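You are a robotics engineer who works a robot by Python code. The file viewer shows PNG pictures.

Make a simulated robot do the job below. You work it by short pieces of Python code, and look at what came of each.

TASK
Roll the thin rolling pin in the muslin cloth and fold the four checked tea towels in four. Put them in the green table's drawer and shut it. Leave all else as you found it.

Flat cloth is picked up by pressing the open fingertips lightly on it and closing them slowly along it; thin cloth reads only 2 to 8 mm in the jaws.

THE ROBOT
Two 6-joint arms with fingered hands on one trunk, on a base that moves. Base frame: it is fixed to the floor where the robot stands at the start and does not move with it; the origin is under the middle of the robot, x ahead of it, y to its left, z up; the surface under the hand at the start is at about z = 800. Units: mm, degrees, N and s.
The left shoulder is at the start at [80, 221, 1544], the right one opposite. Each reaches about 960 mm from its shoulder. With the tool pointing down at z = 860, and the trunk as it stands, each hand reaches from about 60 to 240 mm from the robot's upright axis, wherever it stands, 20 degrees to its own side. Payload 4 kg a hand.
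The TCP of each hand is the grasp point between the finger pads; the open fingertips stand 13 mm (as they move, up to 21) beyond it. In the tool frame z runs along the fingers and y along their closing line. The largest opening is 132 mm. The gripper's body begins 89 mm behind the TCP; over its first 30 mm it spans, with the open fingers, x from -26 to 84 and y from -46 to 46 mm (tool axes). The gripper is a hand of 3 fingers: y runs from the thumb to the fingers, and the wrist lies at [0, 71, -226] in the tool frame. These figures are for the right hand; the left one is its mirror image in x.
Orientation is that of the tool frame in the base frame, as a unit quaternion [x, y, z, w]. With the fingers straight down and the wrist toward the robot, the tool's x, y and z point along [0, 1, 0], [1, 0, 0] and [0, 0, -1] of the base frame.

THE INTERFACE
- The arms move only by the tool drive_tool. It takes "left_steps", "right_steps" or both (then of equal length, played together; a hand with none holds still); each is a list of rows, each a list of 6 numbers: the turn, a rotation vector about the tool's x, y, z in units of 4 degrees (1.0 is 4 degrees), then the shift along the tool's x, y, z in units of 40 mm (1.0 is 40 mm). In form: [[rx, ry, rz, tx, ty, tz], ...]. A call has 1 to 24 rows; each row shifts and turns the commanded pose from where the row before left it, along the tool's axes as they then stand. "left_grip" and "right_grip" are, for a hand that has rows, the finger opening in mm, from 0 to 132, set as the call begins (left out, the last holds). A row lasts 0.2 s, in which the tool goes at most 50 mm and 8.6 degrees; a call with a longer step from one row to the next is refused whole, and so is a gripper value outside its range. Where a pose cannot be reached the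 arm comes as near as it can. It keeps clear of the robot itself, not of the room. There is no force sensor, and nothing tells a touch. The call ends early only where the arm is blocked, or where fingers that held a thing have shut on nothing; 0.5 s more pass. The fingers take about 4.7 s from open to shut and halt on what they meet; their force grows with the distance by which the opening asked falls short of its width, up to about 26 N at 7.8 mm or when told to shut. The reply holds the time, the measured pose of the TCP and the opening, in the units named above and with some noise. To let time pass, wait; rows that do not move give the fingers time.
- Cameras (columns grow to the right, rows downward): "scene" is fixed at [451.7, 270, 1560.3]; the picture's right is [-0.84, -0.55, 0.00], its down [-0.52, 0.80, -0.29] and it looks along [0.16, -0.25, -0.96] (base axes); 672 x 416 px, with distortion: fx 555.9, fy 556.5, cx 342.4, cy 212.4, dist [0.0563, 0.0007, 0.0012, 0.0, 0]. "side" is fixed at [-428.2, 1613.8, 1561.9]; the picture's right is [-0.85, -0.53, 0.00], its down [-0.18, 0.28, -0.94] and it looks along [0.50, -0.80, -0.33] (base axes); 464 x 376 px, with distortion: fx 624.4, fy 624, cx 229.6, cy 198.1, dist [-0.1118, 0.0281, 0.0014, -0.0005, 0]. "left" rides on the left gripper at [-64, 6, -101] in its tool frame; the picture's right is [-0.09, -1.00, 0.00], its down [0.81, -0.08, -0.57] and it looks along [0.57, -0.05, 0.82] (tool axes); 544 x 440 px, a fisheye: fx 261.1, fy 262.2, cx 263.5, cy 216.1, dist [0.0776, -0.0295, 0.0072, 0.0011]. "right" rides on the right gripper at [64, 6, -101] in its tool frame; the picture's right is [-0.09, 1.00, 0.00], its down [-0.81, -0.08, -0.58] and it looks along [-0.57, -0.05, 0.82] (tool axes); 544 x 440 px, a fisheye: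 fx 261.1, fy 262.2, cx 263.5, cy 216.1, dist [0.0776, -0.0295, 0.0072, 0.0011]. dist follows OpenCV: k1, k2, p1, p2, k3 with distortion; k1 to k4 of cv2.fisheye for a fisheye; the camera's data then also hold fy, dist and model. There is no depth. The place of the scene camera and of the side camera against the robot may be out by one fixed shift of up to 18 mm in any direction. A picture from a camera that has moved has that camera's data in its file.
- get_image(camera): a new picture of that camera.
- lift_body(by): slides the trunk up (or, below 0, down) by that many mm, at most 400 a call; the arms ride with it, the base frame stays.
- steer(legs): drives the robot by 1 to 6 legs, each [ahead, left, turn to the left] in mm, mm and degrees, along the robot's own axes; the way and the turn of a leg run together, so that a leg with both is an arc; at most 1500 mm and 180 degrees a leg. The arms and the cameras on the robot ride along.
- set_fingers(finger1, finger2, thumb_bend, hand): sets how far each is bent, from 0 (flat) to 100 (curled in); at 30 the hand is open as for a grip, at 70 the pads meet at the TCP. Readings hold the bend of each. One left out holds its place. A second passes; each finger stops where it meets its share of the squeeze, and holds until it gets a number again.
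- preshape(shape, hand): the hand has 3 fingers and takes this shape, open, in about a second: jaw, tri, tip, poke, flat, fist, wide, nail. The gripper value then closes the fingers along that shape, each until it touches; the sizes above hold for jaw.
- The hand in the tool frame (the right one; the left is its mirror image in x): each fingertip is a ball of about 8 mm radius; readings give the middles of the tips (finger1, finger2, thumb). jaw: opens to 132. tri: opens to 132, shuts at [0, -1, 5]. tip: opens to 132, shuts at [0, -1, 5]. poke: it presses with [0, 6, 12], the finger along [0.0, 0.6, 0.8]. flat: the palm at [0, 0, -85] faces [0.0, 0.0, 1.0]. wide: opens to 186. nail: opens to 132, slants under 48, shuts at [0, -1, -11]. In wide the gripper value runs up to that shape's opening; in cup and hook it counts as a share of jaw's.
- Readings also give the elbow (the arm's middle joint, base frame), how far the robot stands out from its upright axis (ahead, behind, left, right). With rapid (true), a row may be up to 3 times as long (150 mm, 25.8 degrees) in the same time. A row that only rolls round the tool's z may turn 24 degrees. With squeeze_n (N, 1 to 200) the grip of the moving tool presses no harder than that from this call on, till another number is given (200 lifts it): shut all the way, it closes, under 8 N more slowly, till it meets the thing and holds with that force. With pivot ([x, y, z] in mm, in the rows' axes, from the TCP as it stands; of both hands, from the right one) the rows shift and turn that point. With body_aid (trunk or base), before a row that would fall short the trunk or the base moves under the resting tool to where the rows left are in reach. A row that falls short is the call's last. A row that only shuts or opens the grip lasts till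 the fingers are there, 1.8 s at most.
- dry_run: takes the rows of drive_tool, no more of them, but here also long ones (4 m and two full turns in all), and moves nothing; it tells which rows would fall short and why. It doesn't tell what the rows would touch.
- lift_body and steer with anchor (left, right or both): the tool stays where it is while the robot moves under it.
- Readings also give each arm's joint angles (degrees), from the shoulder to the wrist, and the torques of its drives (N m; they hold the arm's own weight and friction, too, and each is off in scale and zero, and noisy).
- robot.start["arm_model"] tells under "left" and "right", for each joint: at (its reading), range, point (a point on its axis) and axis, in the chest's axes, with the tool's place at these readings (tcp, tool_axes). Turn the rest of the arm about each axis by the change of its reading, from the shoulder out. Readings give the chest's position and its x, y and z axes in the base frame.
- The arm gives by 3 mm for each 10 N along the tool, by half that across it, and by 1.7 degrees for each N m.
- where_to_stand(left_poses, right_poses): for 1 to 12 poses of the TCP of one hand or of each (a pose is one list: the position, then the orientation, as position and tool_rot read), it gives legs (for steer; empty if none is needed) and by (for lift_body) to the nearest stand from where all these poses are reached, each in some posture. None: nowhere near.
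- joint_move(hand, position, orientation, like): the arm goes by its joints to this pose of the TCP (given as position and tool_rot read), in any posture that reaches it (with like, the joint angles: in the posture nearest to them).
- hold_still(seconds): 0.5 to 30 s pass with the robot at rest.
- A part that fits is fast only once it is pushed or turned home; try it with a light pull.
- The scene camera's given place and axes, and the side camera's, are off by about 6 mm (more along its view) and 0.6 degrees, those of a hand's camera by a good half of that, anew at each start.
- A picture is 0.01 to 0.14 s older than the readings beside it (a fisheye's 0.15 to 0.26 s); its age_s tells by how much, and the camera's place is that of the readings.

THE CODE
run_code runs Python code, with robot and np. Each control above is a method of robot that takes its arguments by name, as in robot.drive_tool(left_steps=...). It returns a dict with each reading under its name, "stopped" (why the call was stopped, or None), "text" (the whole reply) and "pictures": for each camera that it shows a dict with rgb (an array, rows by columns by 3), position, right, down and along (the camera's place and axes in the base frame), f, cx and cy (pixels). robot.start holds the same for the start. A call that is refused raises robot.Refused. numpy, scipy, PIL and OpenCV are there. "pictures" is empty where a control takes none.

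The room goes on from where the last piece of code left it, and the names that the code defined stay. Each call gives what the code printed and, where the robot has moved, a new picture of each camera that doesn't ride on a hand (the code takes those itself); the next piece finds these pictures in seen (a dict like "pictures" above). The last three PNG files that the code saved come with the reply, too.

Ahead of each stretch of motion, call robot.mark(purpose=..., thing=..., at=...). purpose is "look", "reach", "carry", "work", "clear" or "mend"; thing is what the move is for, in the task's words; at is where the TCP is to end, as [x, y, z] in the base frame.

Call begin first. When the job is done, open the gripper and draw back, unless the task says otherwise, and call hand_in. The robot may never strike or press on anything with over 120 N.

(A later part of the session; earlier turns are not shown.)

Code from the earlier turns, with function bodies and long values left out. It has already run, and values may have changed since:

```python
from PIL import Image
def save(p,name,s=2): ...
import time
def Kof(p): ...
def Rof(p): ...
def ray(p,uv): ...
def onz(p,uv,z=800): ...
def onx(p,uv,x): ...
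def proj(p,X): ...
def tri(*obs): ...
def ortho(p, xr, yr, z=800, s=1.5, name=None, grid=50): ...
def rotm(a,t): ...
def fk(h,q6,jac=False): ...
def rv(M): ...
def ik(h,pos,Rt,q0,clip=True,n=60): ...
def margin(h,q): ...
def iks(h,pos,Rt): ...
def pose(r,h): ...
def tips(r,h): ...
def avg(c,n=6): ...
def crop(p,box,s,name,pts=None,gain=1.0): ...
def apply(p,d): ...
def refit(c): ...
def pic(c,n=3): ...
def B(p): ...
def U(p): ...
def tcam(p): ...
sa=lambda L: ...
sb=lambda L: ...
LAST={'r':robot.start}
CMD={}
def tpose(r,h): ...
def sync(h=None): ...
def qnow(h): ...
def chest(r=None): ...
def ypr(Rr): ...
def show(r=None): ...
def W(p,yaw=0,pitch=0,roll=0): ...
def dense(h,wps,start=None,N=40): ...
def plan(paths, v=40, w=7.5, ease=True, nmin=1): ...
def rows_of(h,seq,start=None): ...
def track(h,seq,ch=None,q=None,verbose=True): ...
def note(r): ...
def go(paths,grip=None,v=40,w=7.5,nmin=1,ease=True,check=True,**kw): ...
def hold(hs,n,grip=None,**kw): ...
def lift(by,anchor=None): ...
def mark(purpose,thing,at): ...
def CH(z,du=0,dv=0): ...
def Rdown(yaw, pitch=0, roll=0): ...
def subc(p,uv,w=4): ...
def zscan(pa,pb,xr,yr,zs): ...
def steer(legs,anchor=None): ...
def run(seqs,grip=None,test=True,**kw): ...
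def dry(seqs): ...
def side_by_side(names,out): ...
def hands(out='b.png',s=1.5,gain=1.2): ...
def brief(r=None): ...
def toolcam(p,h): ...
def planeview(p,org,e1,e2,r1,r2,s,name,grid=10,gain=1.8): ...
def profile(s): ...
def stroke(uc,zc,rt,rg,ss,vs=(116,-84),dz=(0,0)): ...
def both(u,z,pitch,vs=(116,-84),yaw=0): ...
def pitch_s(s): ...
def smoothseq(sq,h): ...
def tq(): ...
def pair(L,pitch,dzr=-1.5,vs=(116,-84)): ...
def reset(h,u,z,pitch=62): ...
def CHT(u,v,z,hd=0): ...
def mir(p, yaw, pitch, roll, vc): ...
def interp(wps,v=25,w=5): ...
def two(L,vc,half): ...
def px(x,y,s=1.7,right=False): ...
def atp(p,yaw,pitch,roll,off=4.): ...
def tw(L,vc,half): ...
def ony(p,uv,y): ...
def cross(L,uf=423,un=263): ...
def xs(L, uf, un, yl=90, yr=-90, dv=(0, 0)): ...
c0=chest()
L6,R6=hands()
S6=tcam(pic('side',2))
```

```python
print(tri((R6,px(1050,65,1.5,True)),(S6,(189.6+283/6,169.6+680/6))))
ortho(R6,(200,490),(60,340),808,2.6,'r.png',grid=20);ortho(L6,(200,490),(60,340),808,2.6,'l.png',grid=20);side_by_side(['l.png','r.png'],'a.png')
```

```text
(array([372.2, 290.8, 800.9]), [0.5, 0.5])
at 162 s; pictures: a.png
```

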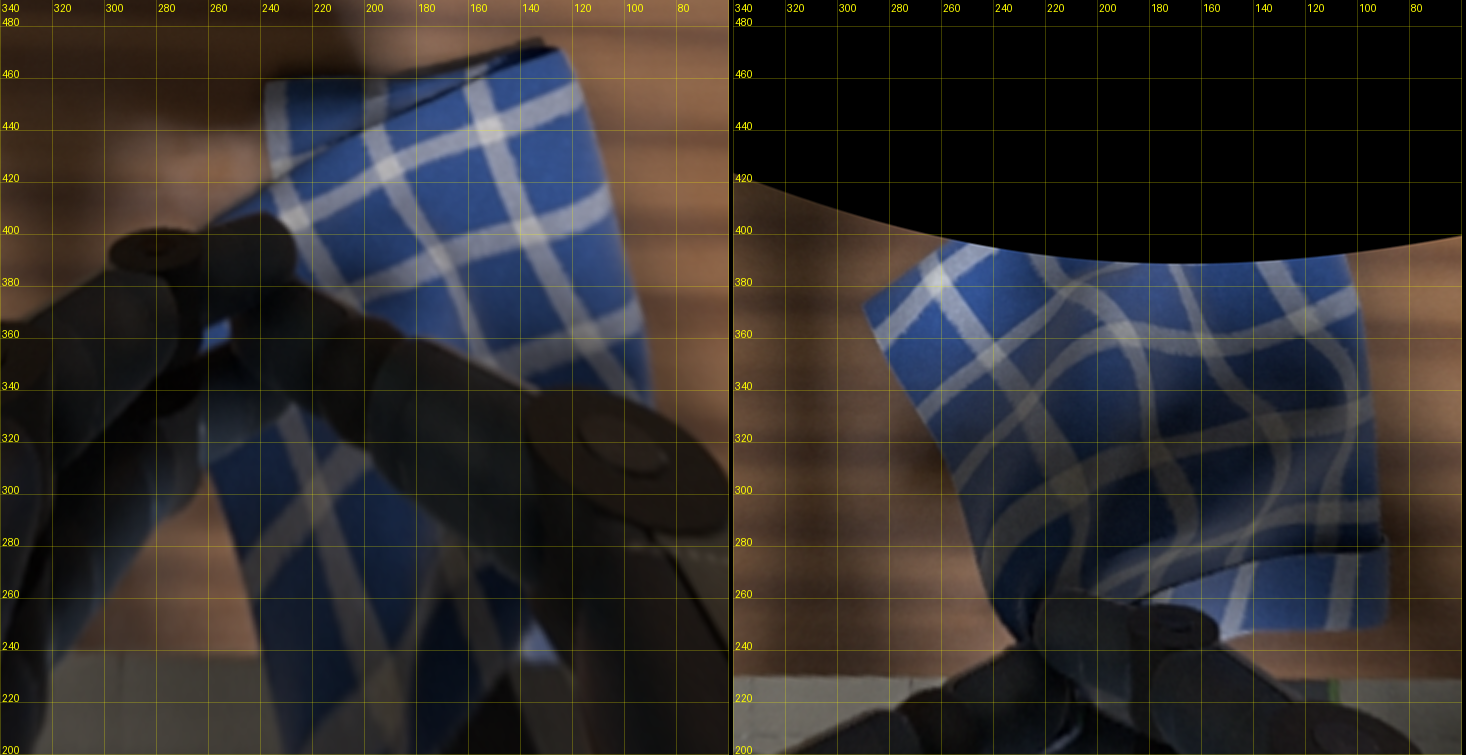

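```python
r=go({'left':[W((385,255,868),110,2),W((372,252,834),118,2)],'right':[W((272,208,885),-90,2),W((262,204,860),-90,2)]},v=14,nmin=8,grip={'left':35});show()
L6,R6=hands();ortho(L6,(280,440),(170,330),806,4,'a.png',grid=20)
```

```text
L pos [373.1 251.9 833.9] err [ 1.1 -0.1 -0.1] aerr [-0.3  0.2  0. ] w 35.7 q [  6.   6.  70.  39. -66.  99.] tips [[-11.9, 26.3, 6.3], [12.2, 26.0, 5.3], [0.7, -27.7, 4.0]]
R pos [263.7 205.1 859.2] err [ 1.7  1.1 -0.8] aerr [-0.1 -0.1 -0. ] w 6.8 q [-45.  12.  66.  32. -54. 122.] tips [[12.3, 8.1, 2.9], [-12.5, 8.5, 1.4], [-0.3, -2.3, 0.0]]
t 164.3 chest [-132.    48.8 1549.7] base [-140.5, 23.6, 9.8] stopped None
at 164 s; pictures: scene, side, b.png, a.png
```

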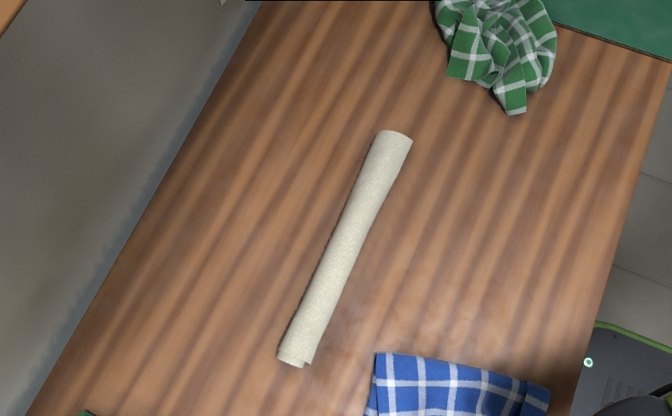

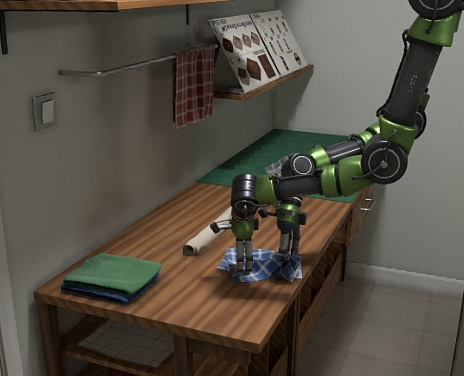

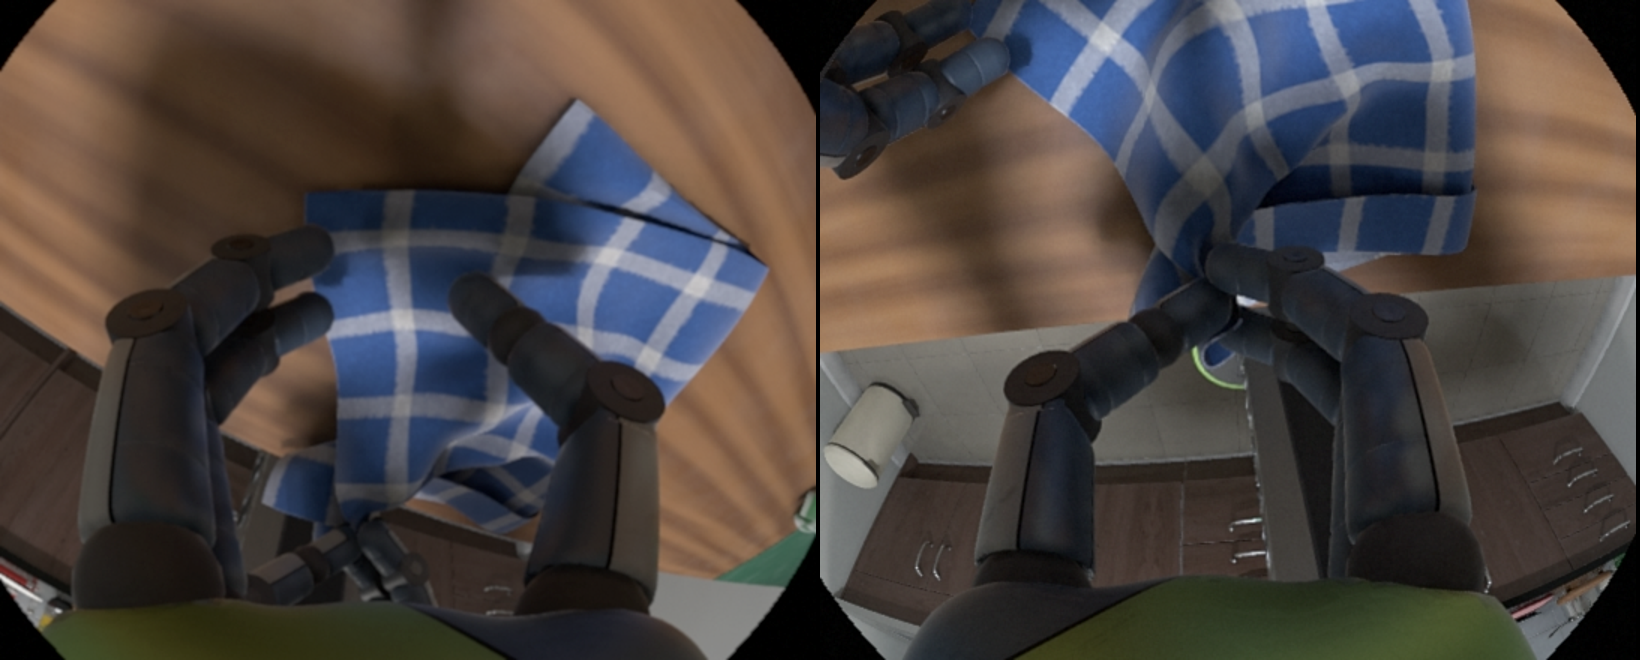

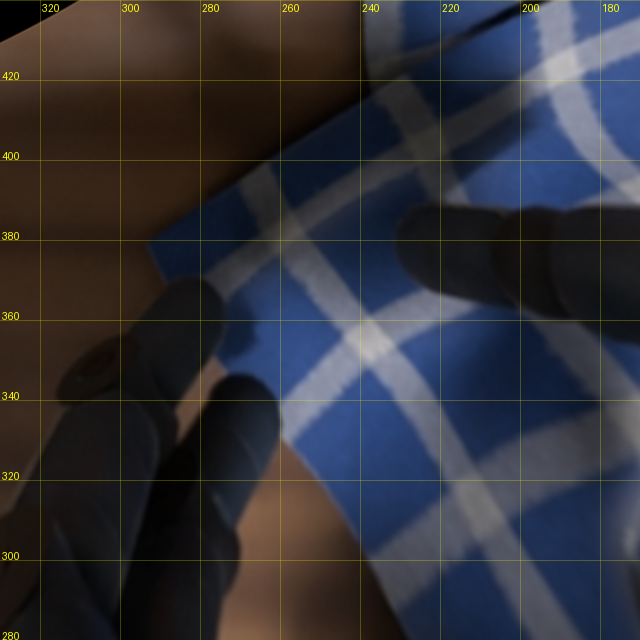

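```python
r=go({'left':[W((374,250,822),120,2),W((374,250,814.5),120,2)]},v=8);brief()
r=hold(['left'],1,grip={'left':0});brief()
r=go({'left':[W((378,248,845),115,2),W((400,245,900),100,2,-4)],'right':[W((262,208,875),-90,2),W((262,222,905),-90,2,4)]},v=15);show()
L6,R6=hands();S6=tcam(pic('side',2));crop(S6,(190,170,350,300),6,'c.png',gain=1.3)
```

```text
L cmd z 814.5 err [ 1.5 -1.1  2.2] aerr [-0.5 -0.2 -0.1] w 35.4 tipz [811.1 812.1 812.9] tq [8.78, 3.14, 0.2]
R cmd z 860.0 err [ 1.3  1.  -0.5] aerr [ 0.  -0.1 -0. ] w 6.8 tipz [856.9 858.4 859.4] tq [14.58, 6.78, 0.52]
L cmd z 814.5 err [ 1.3 -0.4  0.9] aerr [-0.4  0.1 -0. ] w 1.4 tipz [809.9 811.1 812.6] tq [8.93, 4.09, 0.33]
R cmd z 860.0 err [ 1.8  1.2 -0.6] aerr [ 0.  -0.1 -0. ] w 6.8 tipz [856.8 858.3 859.3] tq [13.55, 6.14, 0.42]
L pos [399.7 245.  899.5] err [-0.3  0.  -0.5] aerr [-0.   0.  -0.3] w 1.0 q [  4.   8.  79.  38. -82.  90.] tips [[-11.5, 1.0, 4.3], [12.2, 1.1, 4.4], [-0.1, -8.7, 2.9]]
R pos [264.1 223.5 904.4] err [ 2.1  1.5 -0.6] aerr [-0.   0.1 -0.3] w 6.8 q [-48.  11.  76.  26. -58. 128.] tips [[12.3, 8.1, 2.9], [-12.5, 8.5, 1.4], [-0.3, -2.3, 0.0]]
t 170.1 chest [-132.    48.8 1549.7] base [-140.5, 23.6, 9.8] stopped None
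at 170 s; pictures: scene, side, b.png, c.png
```

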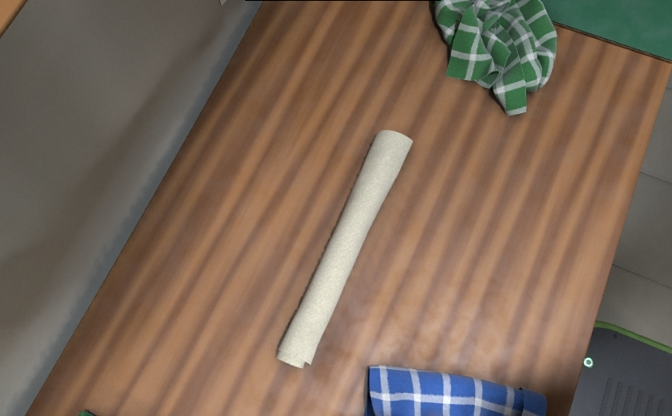

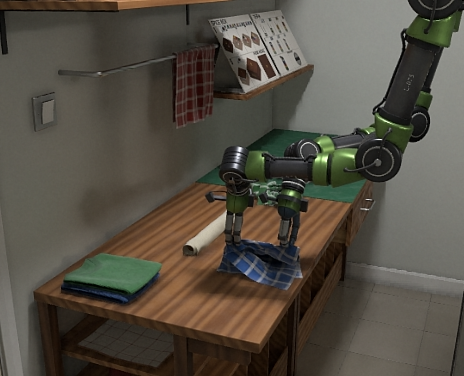

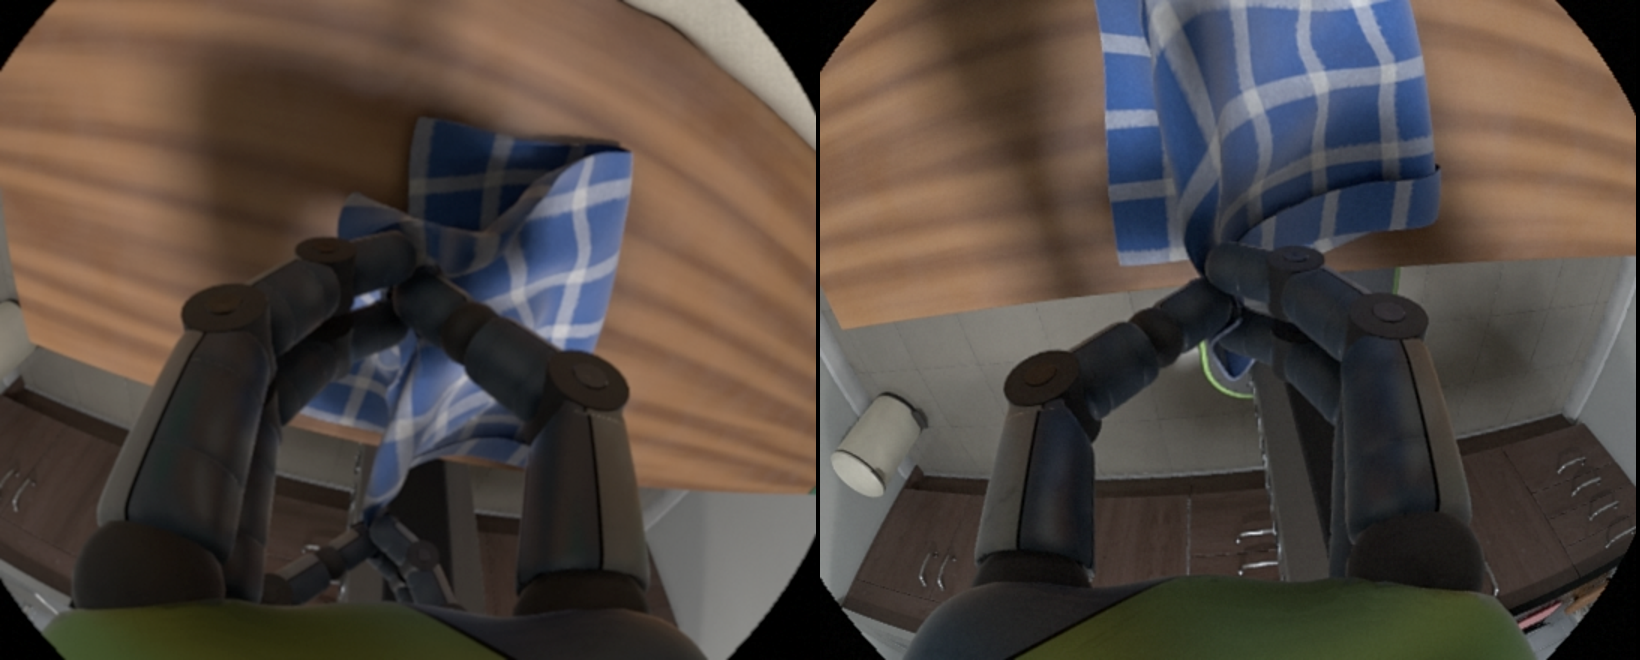

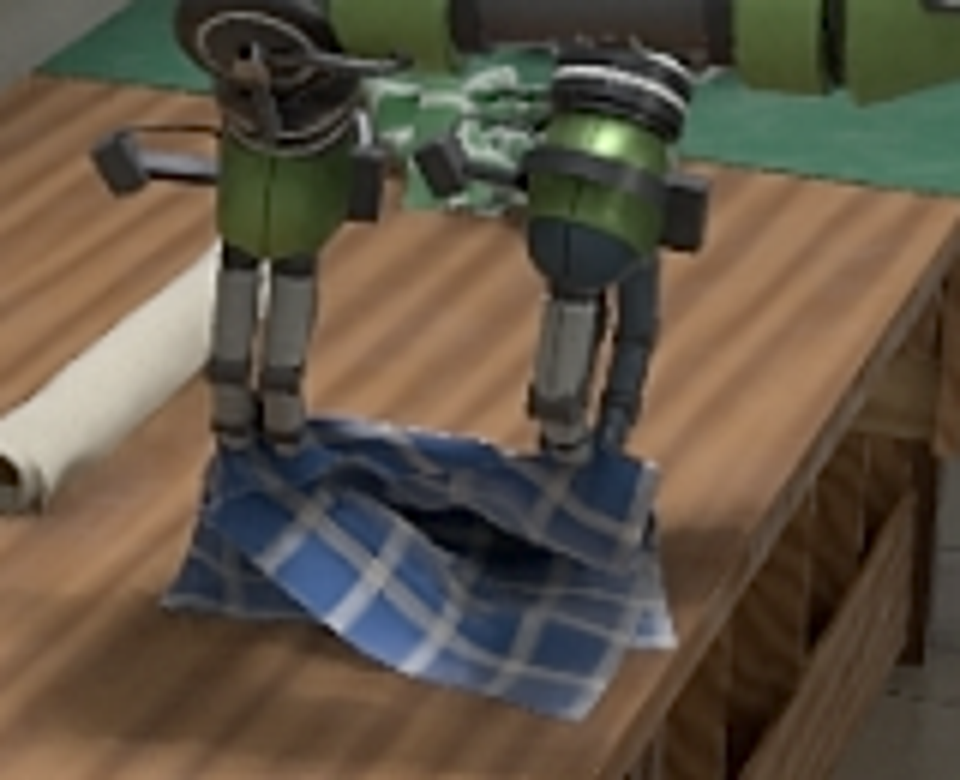

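```python
A_=onz(S6,[(189.6+583/6,169.6+718/6)],803)[0];print(A_, onz(S6,[(189.6+400/6,169.6+672/6),(189.6+630/6,169.6+648/6)],803))
r=go({'left':[W((400,235,872),98,2,-2)],'right':[W((275,180,905),-80,2,2)]},v=14)
r=hold(['left'],1,grip={'left':35})
r=go({'left':[W((385,265,900),90,2),W((300,280,880),82,2),W((277,268,845),80,2)],'right':[W((300,110,915),-60,6,0),W((325,50,915),-40,10,0),W((330,35,910),-35,10,0)]},v=22);show()
L6,R6=hands();ortho(L6,(190,380),(160,350),804,4,'a.png',grid=20);S6=tcam(pic('side',2));crop(S6,(190,170,350,300),6,'c.png',gain=1.3)
```

```text
[238.6 278.2 803. ] [[325.5 267.8 803. ]
 [238.6 206.8 803. ]]
L pos [277.9 267.7 845.1] err [ 0.9 -0.3  0.1] aerr [-0.2  0.  -0.1] w 35.9 q [ 10.  -3.  82.  36. -94.  68.] tips [[-12.2, 25.8, 4.9], [11.8, 26.0, 3.7], [-0.2, -26.5, 4.4]]
R pos [331.3  35.9 910.2] err [1.3 0.9 0.2] aerr [-0.3  0.2 -0.2] w 6.1 q [ -25.   11.   78.   26. -104.   63.] tips [[11.7, 6.0, 3.5], [-12.5, 8.5, 1.4], [0.1, -0.9, -0.1]]
t 175.6 chest [-132.1   48.3 1549.7] base [-140.5, 23.6, 9.8] stopped None
at 176 s; pictures: scene, side, b.png, a.png, c.png
```

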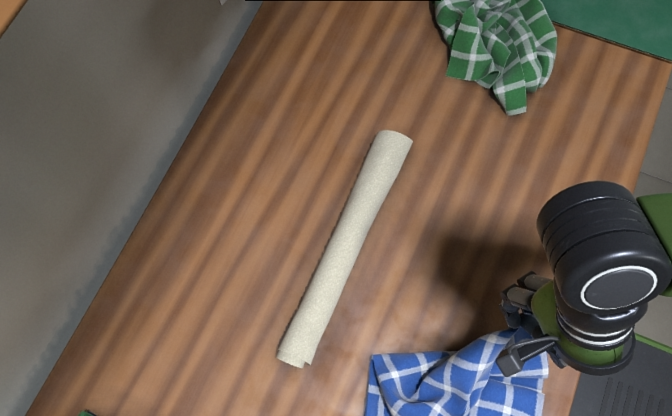

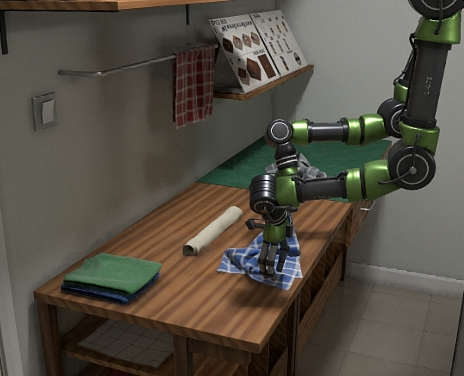

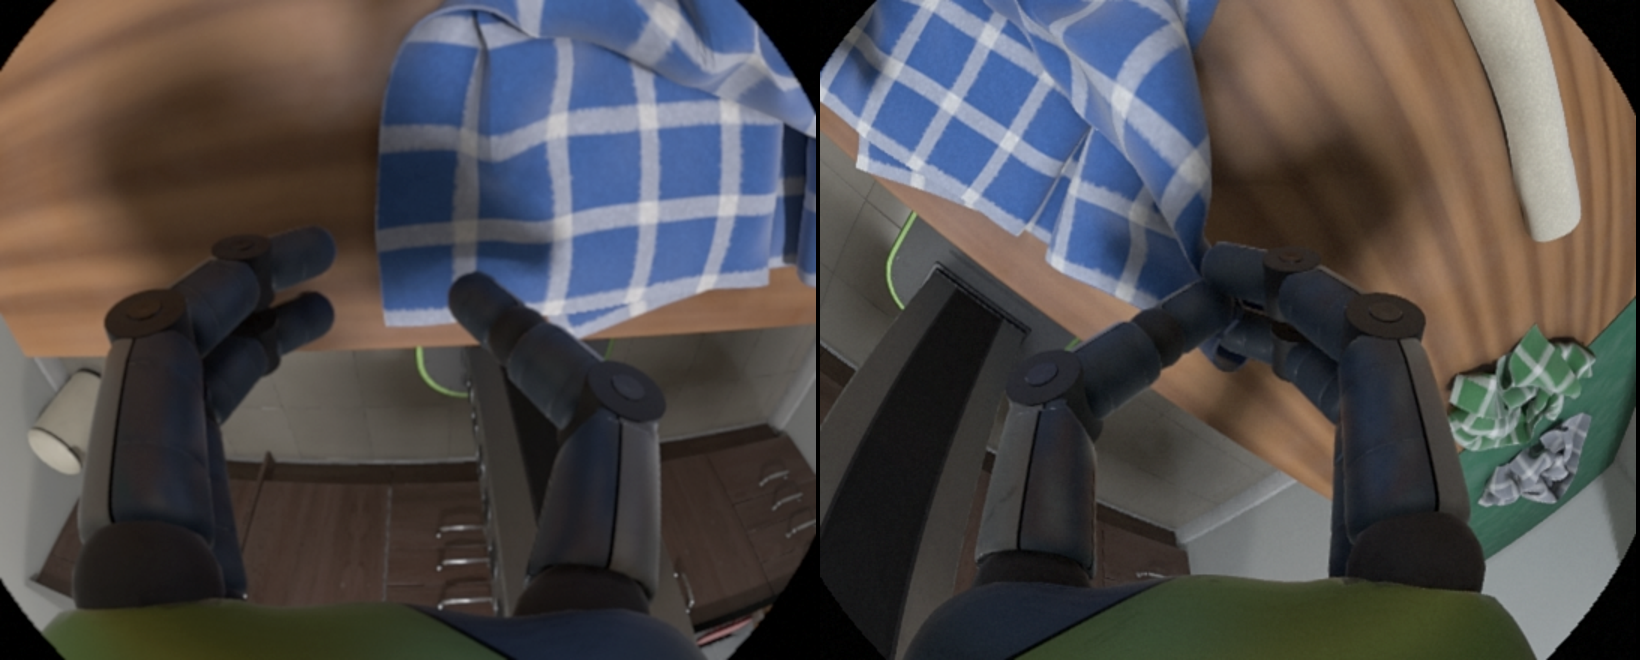

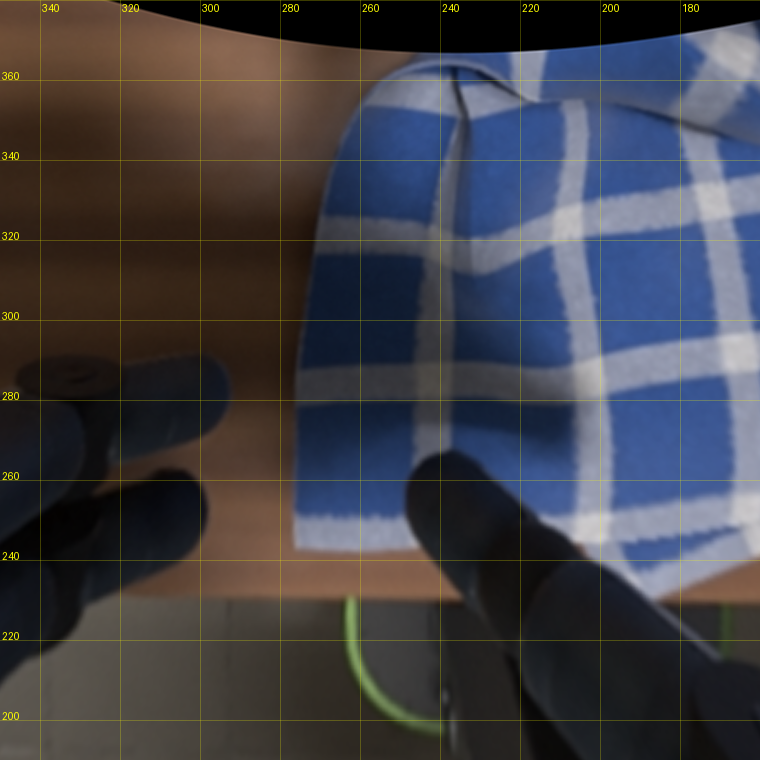

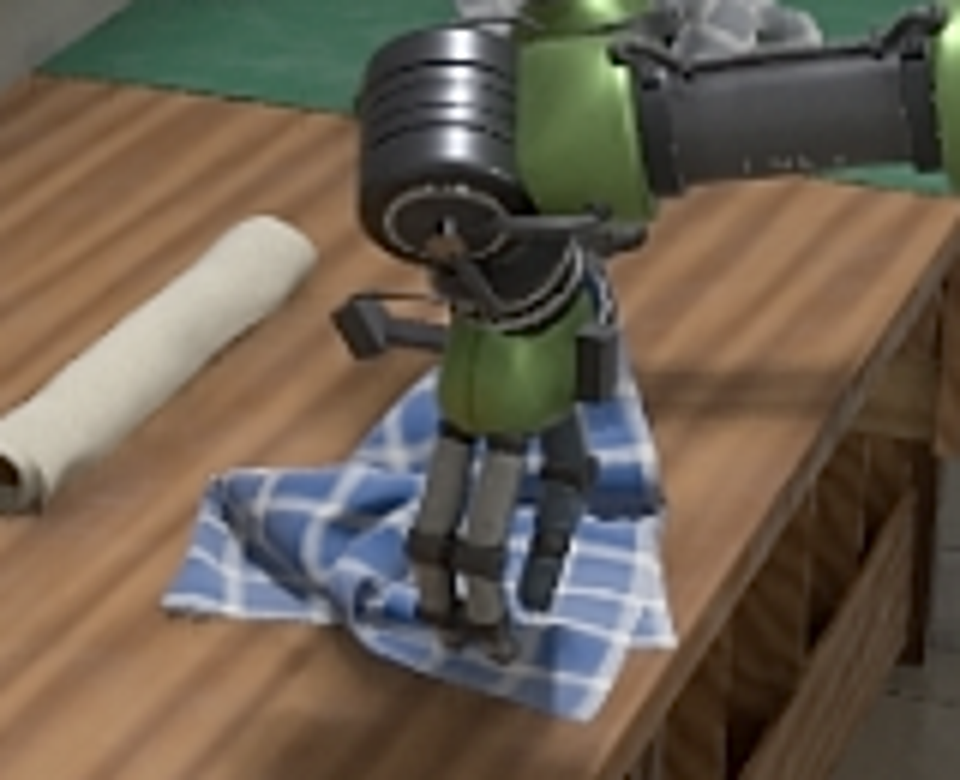

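```python
r=go({'left':[W((263,245,826),88,2),W((263,245,814),88,2)]},v=10);brief()
r=hold(['left'],1,grip={'left':0});brief()
r=go({'left':[W((265,248,850),85,2),W((285,255,940),60,12)],'right':[W((325,20,930),-30,12),W((305,-30,975),-20,20)]},v=20);show()
L6,R6=hands();S6=tcam(pic('side',2));crop(S6,(190,120,370,300),5,'c.png',gain=1.3)
```

```text
L cmd z 814.0 err [ 0.3 -0.4  2.3] aerr [-0.1 -0.1 -0.2] w 36.0 tipz [812.3 813.5 811.1] tq [5.99, 2.97, 0.23]
R cmd z 910.0 err [ 1.1  0.9 -0.3] aerr [-0.3  0.2 -0.2] w 6.1 tipz [907.2 909.9 909.6] tq [14.18, 6.4, 0.13]
L cmd z 814.0 err [ 0.3 -0.1  0.8] aerr [-0.1 -0.1 -0.2] w 0.0 tipz [811.4 810.1 812.6] tq [5.48, 4.12, -0.14]
R cmd z 910.0 err [ 1.3  0.9 -0.4] aerr [-0.3  0.2 -0.2] w 6.1 tipz [907.1 909.8 909.5] tq [12.79, 6.97, 0.07]
right n 8 maxerr 8.1 qmin [ -25.    0.   79.   15. -115.   48.] qmax [ -22.   11.  102.   26. -105.   62.] maxstep 4.0 end [ -22.    0.  102.   15. -115.   48.] elbow [ -21. -158. 1175.] wrist [ 295.  -26. 1211.]
Traceback (most recent call last):
  File "code65", line 4, in <module>
    r=go({'left':[W((265,248,850),85,2),W((285,255,940),60,12)],'right':[W((325,20,930),-30,12),W((305,-30,975),-20,20)]},v=20);show()
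  File "code7", line 82, in go
    track(h,sq[h]);raise RuntimeError('out of reach %s row %d'%(h,E.argmax()))
                   ^^^^^^^^^^^^^^^^^^^^^^^^^^^^^^^^^^^^^^^^^^^^^^^^^^^^^^^^^^^
RuntimeError: out of reach right row 7
at 180 s; pictures: scene, side
```

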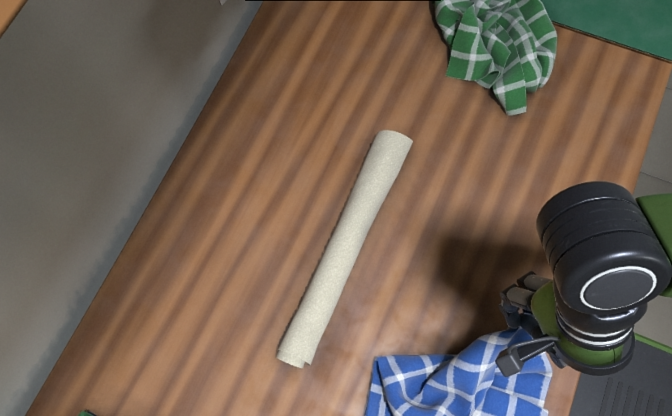

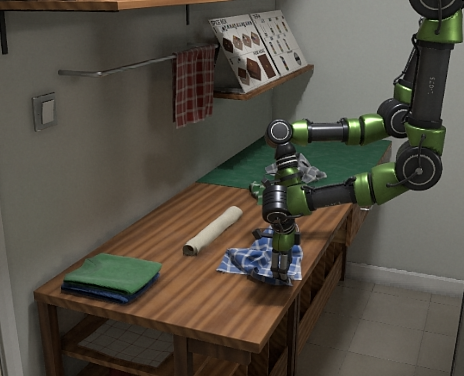

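```python
path={'left':[W((265,248,850),85,4),W((285,250,950),55,25),W((315,238,1060),20,48),W((325,232,1140),0,60)],
      'right':[W((328,25,925),-30,18),W((320,-30,990),-18,35),W((322,-95,1075),-6,50),W((325,-125,1140),0,60)]}
r=go(path,v=28,w=6.5);show()
time.sleep(1.5)
L6,R6=hands();S6=tcam(pic('side',1));crop(S6,(190,80,390,300),5,'c.png',gain=1.3)
```

```text
L pos [ 325.2  231.8 1140.9] err [ 0.2 -0.2  0.9] aerr [-0.2 -0.  -0.2] w 0.0 q [ -9. -20. 139.  -3. -99.   8.] tips [[-11.7, 4.8, 5.6], [11.5, 2.6, 5.2], [0.2, -5.2, 1.4]]
R pos [ 325.7 -124.3 1140.3] err [0.7 0.7 0.3] aerr [-0.3 -0.1 -0.1] w 5.8 q [-13. -20. 139.  -5. -99.  11.] tips [[11.7, 6.0, 3.5], [-12.5, 8.5, 1.4], [0.1, -1.9, -0.4]]
t 184.9 chest [-133.9   47.5 1549.7] base [-140.5, 23.6, 9.8] stopped None
at 189 s; pictures: scene, side, b.png, c.png
```

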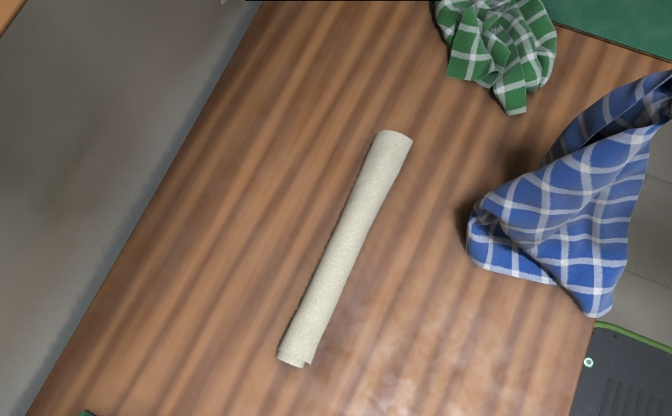

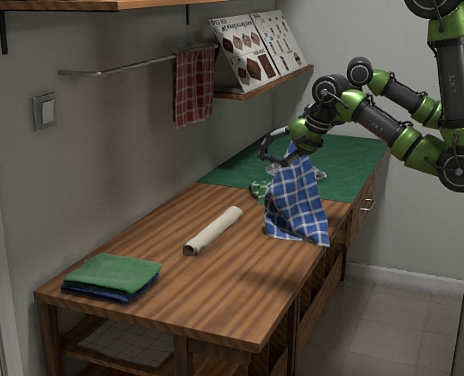

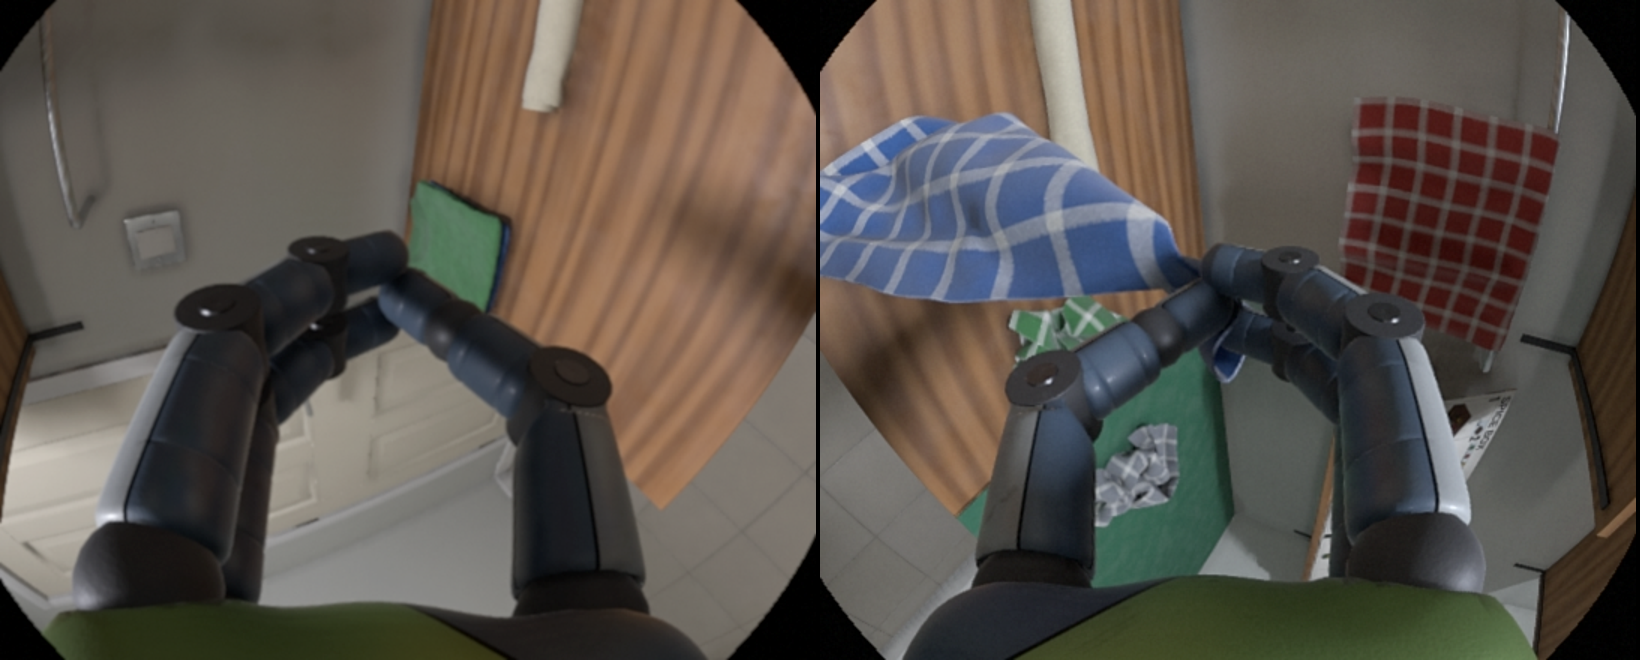

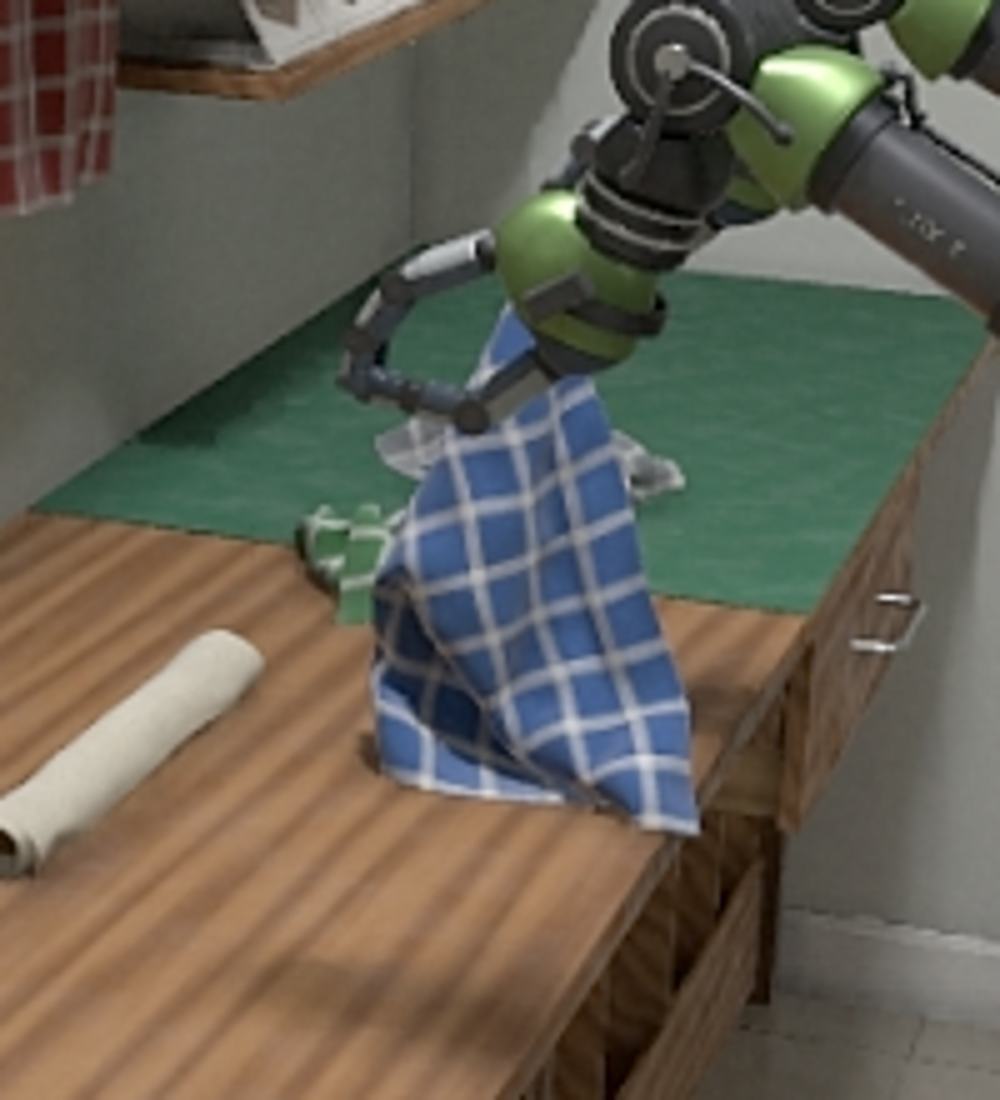

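```python
S6=tcam(pic('side',4));C6=tcam(pic('scene',4))
crop(S6,(260,190,345,260),12,'l.png',gain=1.3);crop(C6,(450,170,660,340),5,'r.png',gain=1.3);side_by_side(['l.png','r.png'],'a.png')
```

```text
at 189 s; pictures: none, as the robot has not moved
```

View /workdir/runs/start0/a.png

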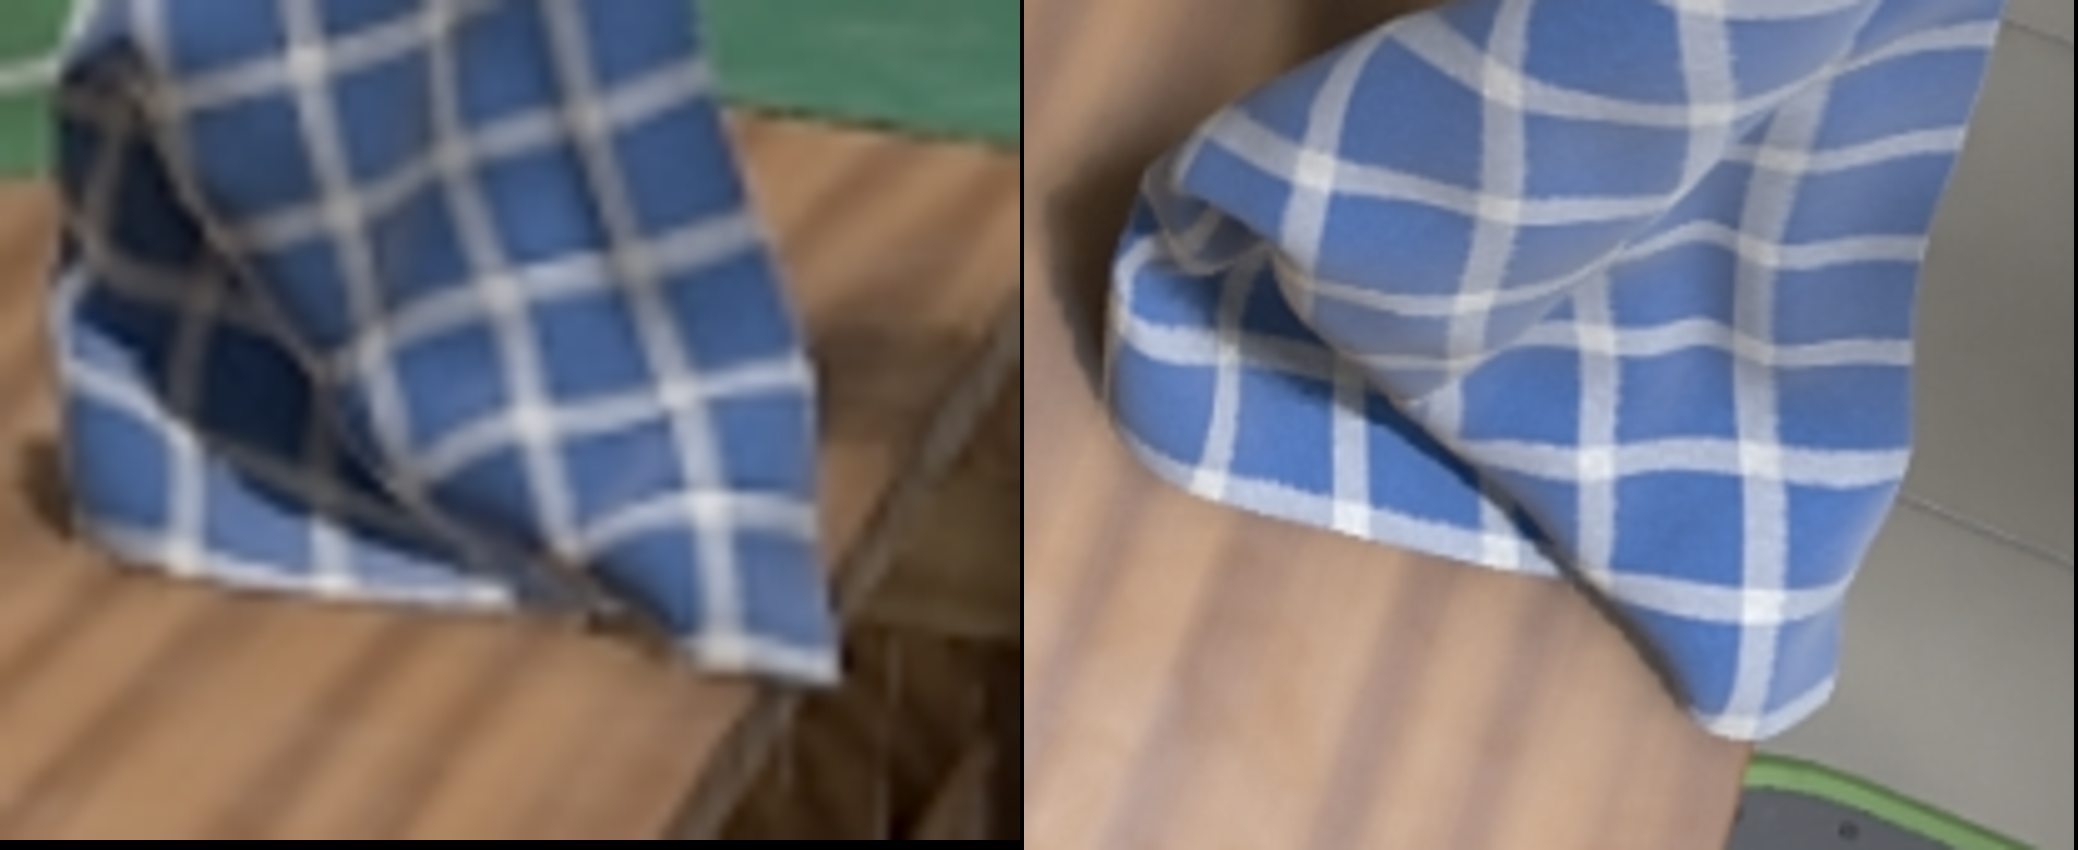

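```python
pp=[((329.3,246.4),(611.1,309.1)),((318.8,232.0),(597.1,290.5)),((327.4,232.8),(613.7,287.5)),((319.5,243.8),(594.7,314.5)),((259.5+678/12,189.5+390/12),(449.5+(1762-1024)/5,169.5+460/5)),((259.5+808/12,189.5+372/12),(449.5+(1908-1024)/5,169.5+468/5))]
for a,b in pp:print(tri((S6,a),(C6,b)))
```

```text
(array([204.1, -53.5, 793.5]), [1.2, 1.2])
(array([240.6, -57.4, 833. ]), [0.6, 0.6])
(array([218.9, -72.4, 827.3]), [1.2, 1.2])
(array([228.4, -33. , 807. ]), [3.1, 3.1])
(array([257.7, -86.4, 852.4]), [0.9, 0.9])
(array([226.6, -96.5, 858.4]), [0.8, 0.8])
at 189 s; pictures: none, as the robot has not moved
```

```python
def spheres(h,p,Rr,w=40):
    sx=1 if h=='right' else -1;a=w/2+8;k=45+min(w,75)*.27
    L=[((12,a,5),8),((-12,a,5),8),((0,-a,4),8),((12,(a+k)/2+3,-18),9),((-12,(a+k)/2+3,-18),9),((0,-(a+k)/2,-20),9),((12,k,-45),12),((-12,k,-45),12),((0,-k,-45),12),((0,22,-105),32),((0,-18,-105),30),((64*sx,6,-104),22),((-32*sx,0,-115),18),((0,20,-160),40),((0,71,-226),62)]
    return np.array([p+Rr@np.array(c,float) for c,_ in L]),np.array([r_ for _,r_ in L])
def armsph(h,p,Rr,q,w=40,ch=None):
    cp_,cR_=ch or chest();pts=fk(h,q,True)[3];e=cp_+cR_@pts[2];wr=cp_+cR_@pts[4];s0=cp_+cR_@pts[1]
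    c,r_=spheres(h,p,Rr,w)
    ex=[e+(wr-e)*t for t in(0,.25,.5,.75)]+[s0+(e-s0)*t for t in(.3,.65)]
    return np.r_[c,ex],np.r_[r_,[70,58,48,52,58,58]]
def clear_env(c,r_):
    # table, wall, shelves, rail
    def box(lo,hi):
        d=np.linalg.norm(np.maximum(0,np.maximum(np.array(lo)-c,c-np.array(hi))),axis=1);return (d-r_).min()
    return min(box((218,-1440,600),(845,545,802)),box((845,-2000,0),(1000,2000,2500)),box((560,-450,1480),(845,520,1520)),box((735,-420,1320),(845,350,1340)),box((640,-1440,1100),(845,-470,1440)))
def clear_two(a,b):
    D=np.linalg.norm(a[0][:,None]-b[0][None],axis=2)-a[1][:,None]-b[1][None];return D.min()
def check(seqs,w=None,ch=None,verbose=True):
    w=w or {};n=len(next(iter(seqs.values())));sp={};out={}
    for h in('left','right'):
        if h in seqs:
            Qs,E,_=track(h,seqs[h],ch,verbose=False);sp[h]=[armsph(h,*seqs[h][i],Qs[i],w.get(h,40),ch) for i in range(n)]
            out[h]=dict(err=round(float(E.max()),1),marg=round(min(margin(h,q) for q in Qs)),step=round(float(np.abs(np.diff(np.r_[[qnow(h)],Qs],axis=0)).max())),env=round(float(min(clear_env(*s) for s in sp[h]))),qend=Qs[-1].round().astype(int).tolist())
        else:sp[h]=[armsph(h,*CMD[h],qnow(h),w.get(h,LAST['r'][h+'_width']),ch)]*n
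    out['two']=round(float(min(clear_two(a,b) for a,b in zip(sp['left'],sp['right']))))
    if verbose:print(out)
    return out
def frame(z,y):
    z=np.array(z,float);z/=np.linalg.norm(z);y=np.array(y,float);y-=z*(y@z);y/=np.linalg.norm(y);return np.c_[np.cross(y,z),y,z]
path={'left':[W((300,170,1030),-15,62),W((255,70,930),-35,65)],'right':[W((310,-125,1200),0,68),W((300,-125,1255),0,76)]}
sq=plan(path,v=25,w=5);check(sq)
mark('mend','blue checked tea towel',(250,-70,880))
r=run(sq,grip={'left':60});show()
time.sleep(2)
L6,R6=hands();S6=tcam(pic('side',1));C6=tcam(pic('scene',1));crop(S6,(230,80,390,280),5,'l.png',gain=1.3);crop(C6,(450,100,672,360),4,'r.png',gain=1.4);side_by_side(['l.png','r.png'],'c2.png');Image.open('c2.png').save('c.png')
```

```text
{'left': {'err': 0.1, 'marg': 10, 'step': 5, 'env': 86, 'qend': [-30, -26, 104, 3, -53, -6]}, 'right': {'err': 68.7, 'marg': 0, 'step': 2, 'env': 306, 'qend': [-17, -27, 147, -10, -93, 13]}, 'two': 182}
Traceback (most recent call last):
  File "code69", line 33, in <module>
    r=run(sq,grip={'left':60});show()
  File "code17", line 11, in run
    if bad:raise RuntimeError(str(bad))
           ^^^^^^^^^^^^^^^^^^^^^^^^^^^^
RuntimeError: [('right hand would fall short', 'row 6, 7, 8, 9, 10, 11, 12 (row 6: joint 3 at its end (1 is at the shoulder); short by 9.0 mm and 1.0 degrees; no clear posture reaches the last pose from here; it does with the base -71.0 mm ahead and 71.0 to the left; it does with the tool turned by [9.0, -20.0, 21.0] degrees about the base axes; with body_aid the robot looks for a place from which the rows are in reach)')]
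at 189 s; pictures: scene, side
```

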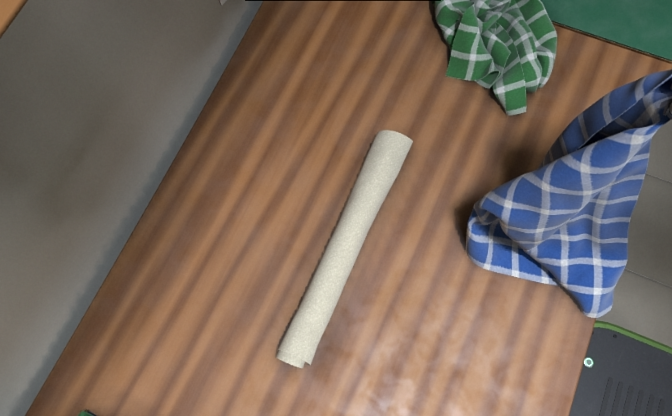

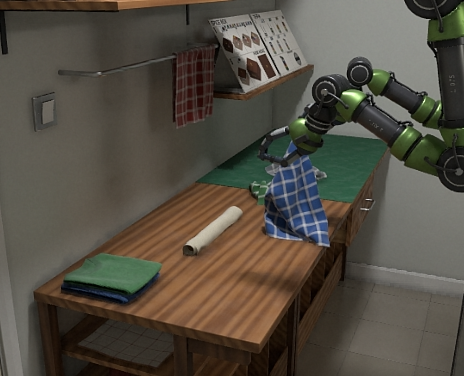

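```python
path={'left':[W((310,190,1030),-15,62),W((290,110,925),-35,65)],'right':[W((360,-105,1195),5,68),W((390,-80,1255),10,78)]}
sq=plan(path,v=25,w=5);check(sq)
r=run(sq,grip={'left':60});show()
time.sleep(2)
L6,R6=hands();S6=tcam(pic('side',1));C6=tcam(pic('scene',1));crop(S6,(210,80,370,280),5,'l.png',gain=1.3);crop(C6,(400,100,672,400),3.4,'r.png',gain=1.4);side_by_side(['l.png','r.png'],'c2.png');Image.open('c2.png').save('c.png')
```

```text
{'left': {'err': 0.1, 'marg': 10, 'step': 5, 'env': 79, 'qend': [-16, -23, 102, 10, -55, -23]}, 'right': {'err': 0.2, 'marg': 5, 'step': 1, 'env': 241, 'qend': [-13, -10, 142, -2, -93, 2]}, 'two': 184}
L pos [290.4 109.8 925.6] err [ 0.4 -0.2  0.6] aerr [-0.1 -0.  -0.2] w 60.0 q [-16. -24. 102.  10. -55. -23.] tips [[-11.7, 38.3, 4.8], [11.7, 37.8, 5.4], [-0.6, -39.8, 4.2]]
R pos [ 391.5  -79.2 1255.2] err [1.5 0.8 0.2] aerr [-0.1  0.1  0.1] w 5.8 q [-13. -11. 142.  -2. -94.   3.] tips [[12.1, 5.7, 2.5], [-12.5, 8.5, 1.4], [0.1, -1.9, -0.4]]
t 191.7 chest [-133.7   47.5 1549.7] base [-140.5, 23.6, 9.8] stopped None
at 193 s; pictures: scene, side, b.png, c2.png, c.png
```

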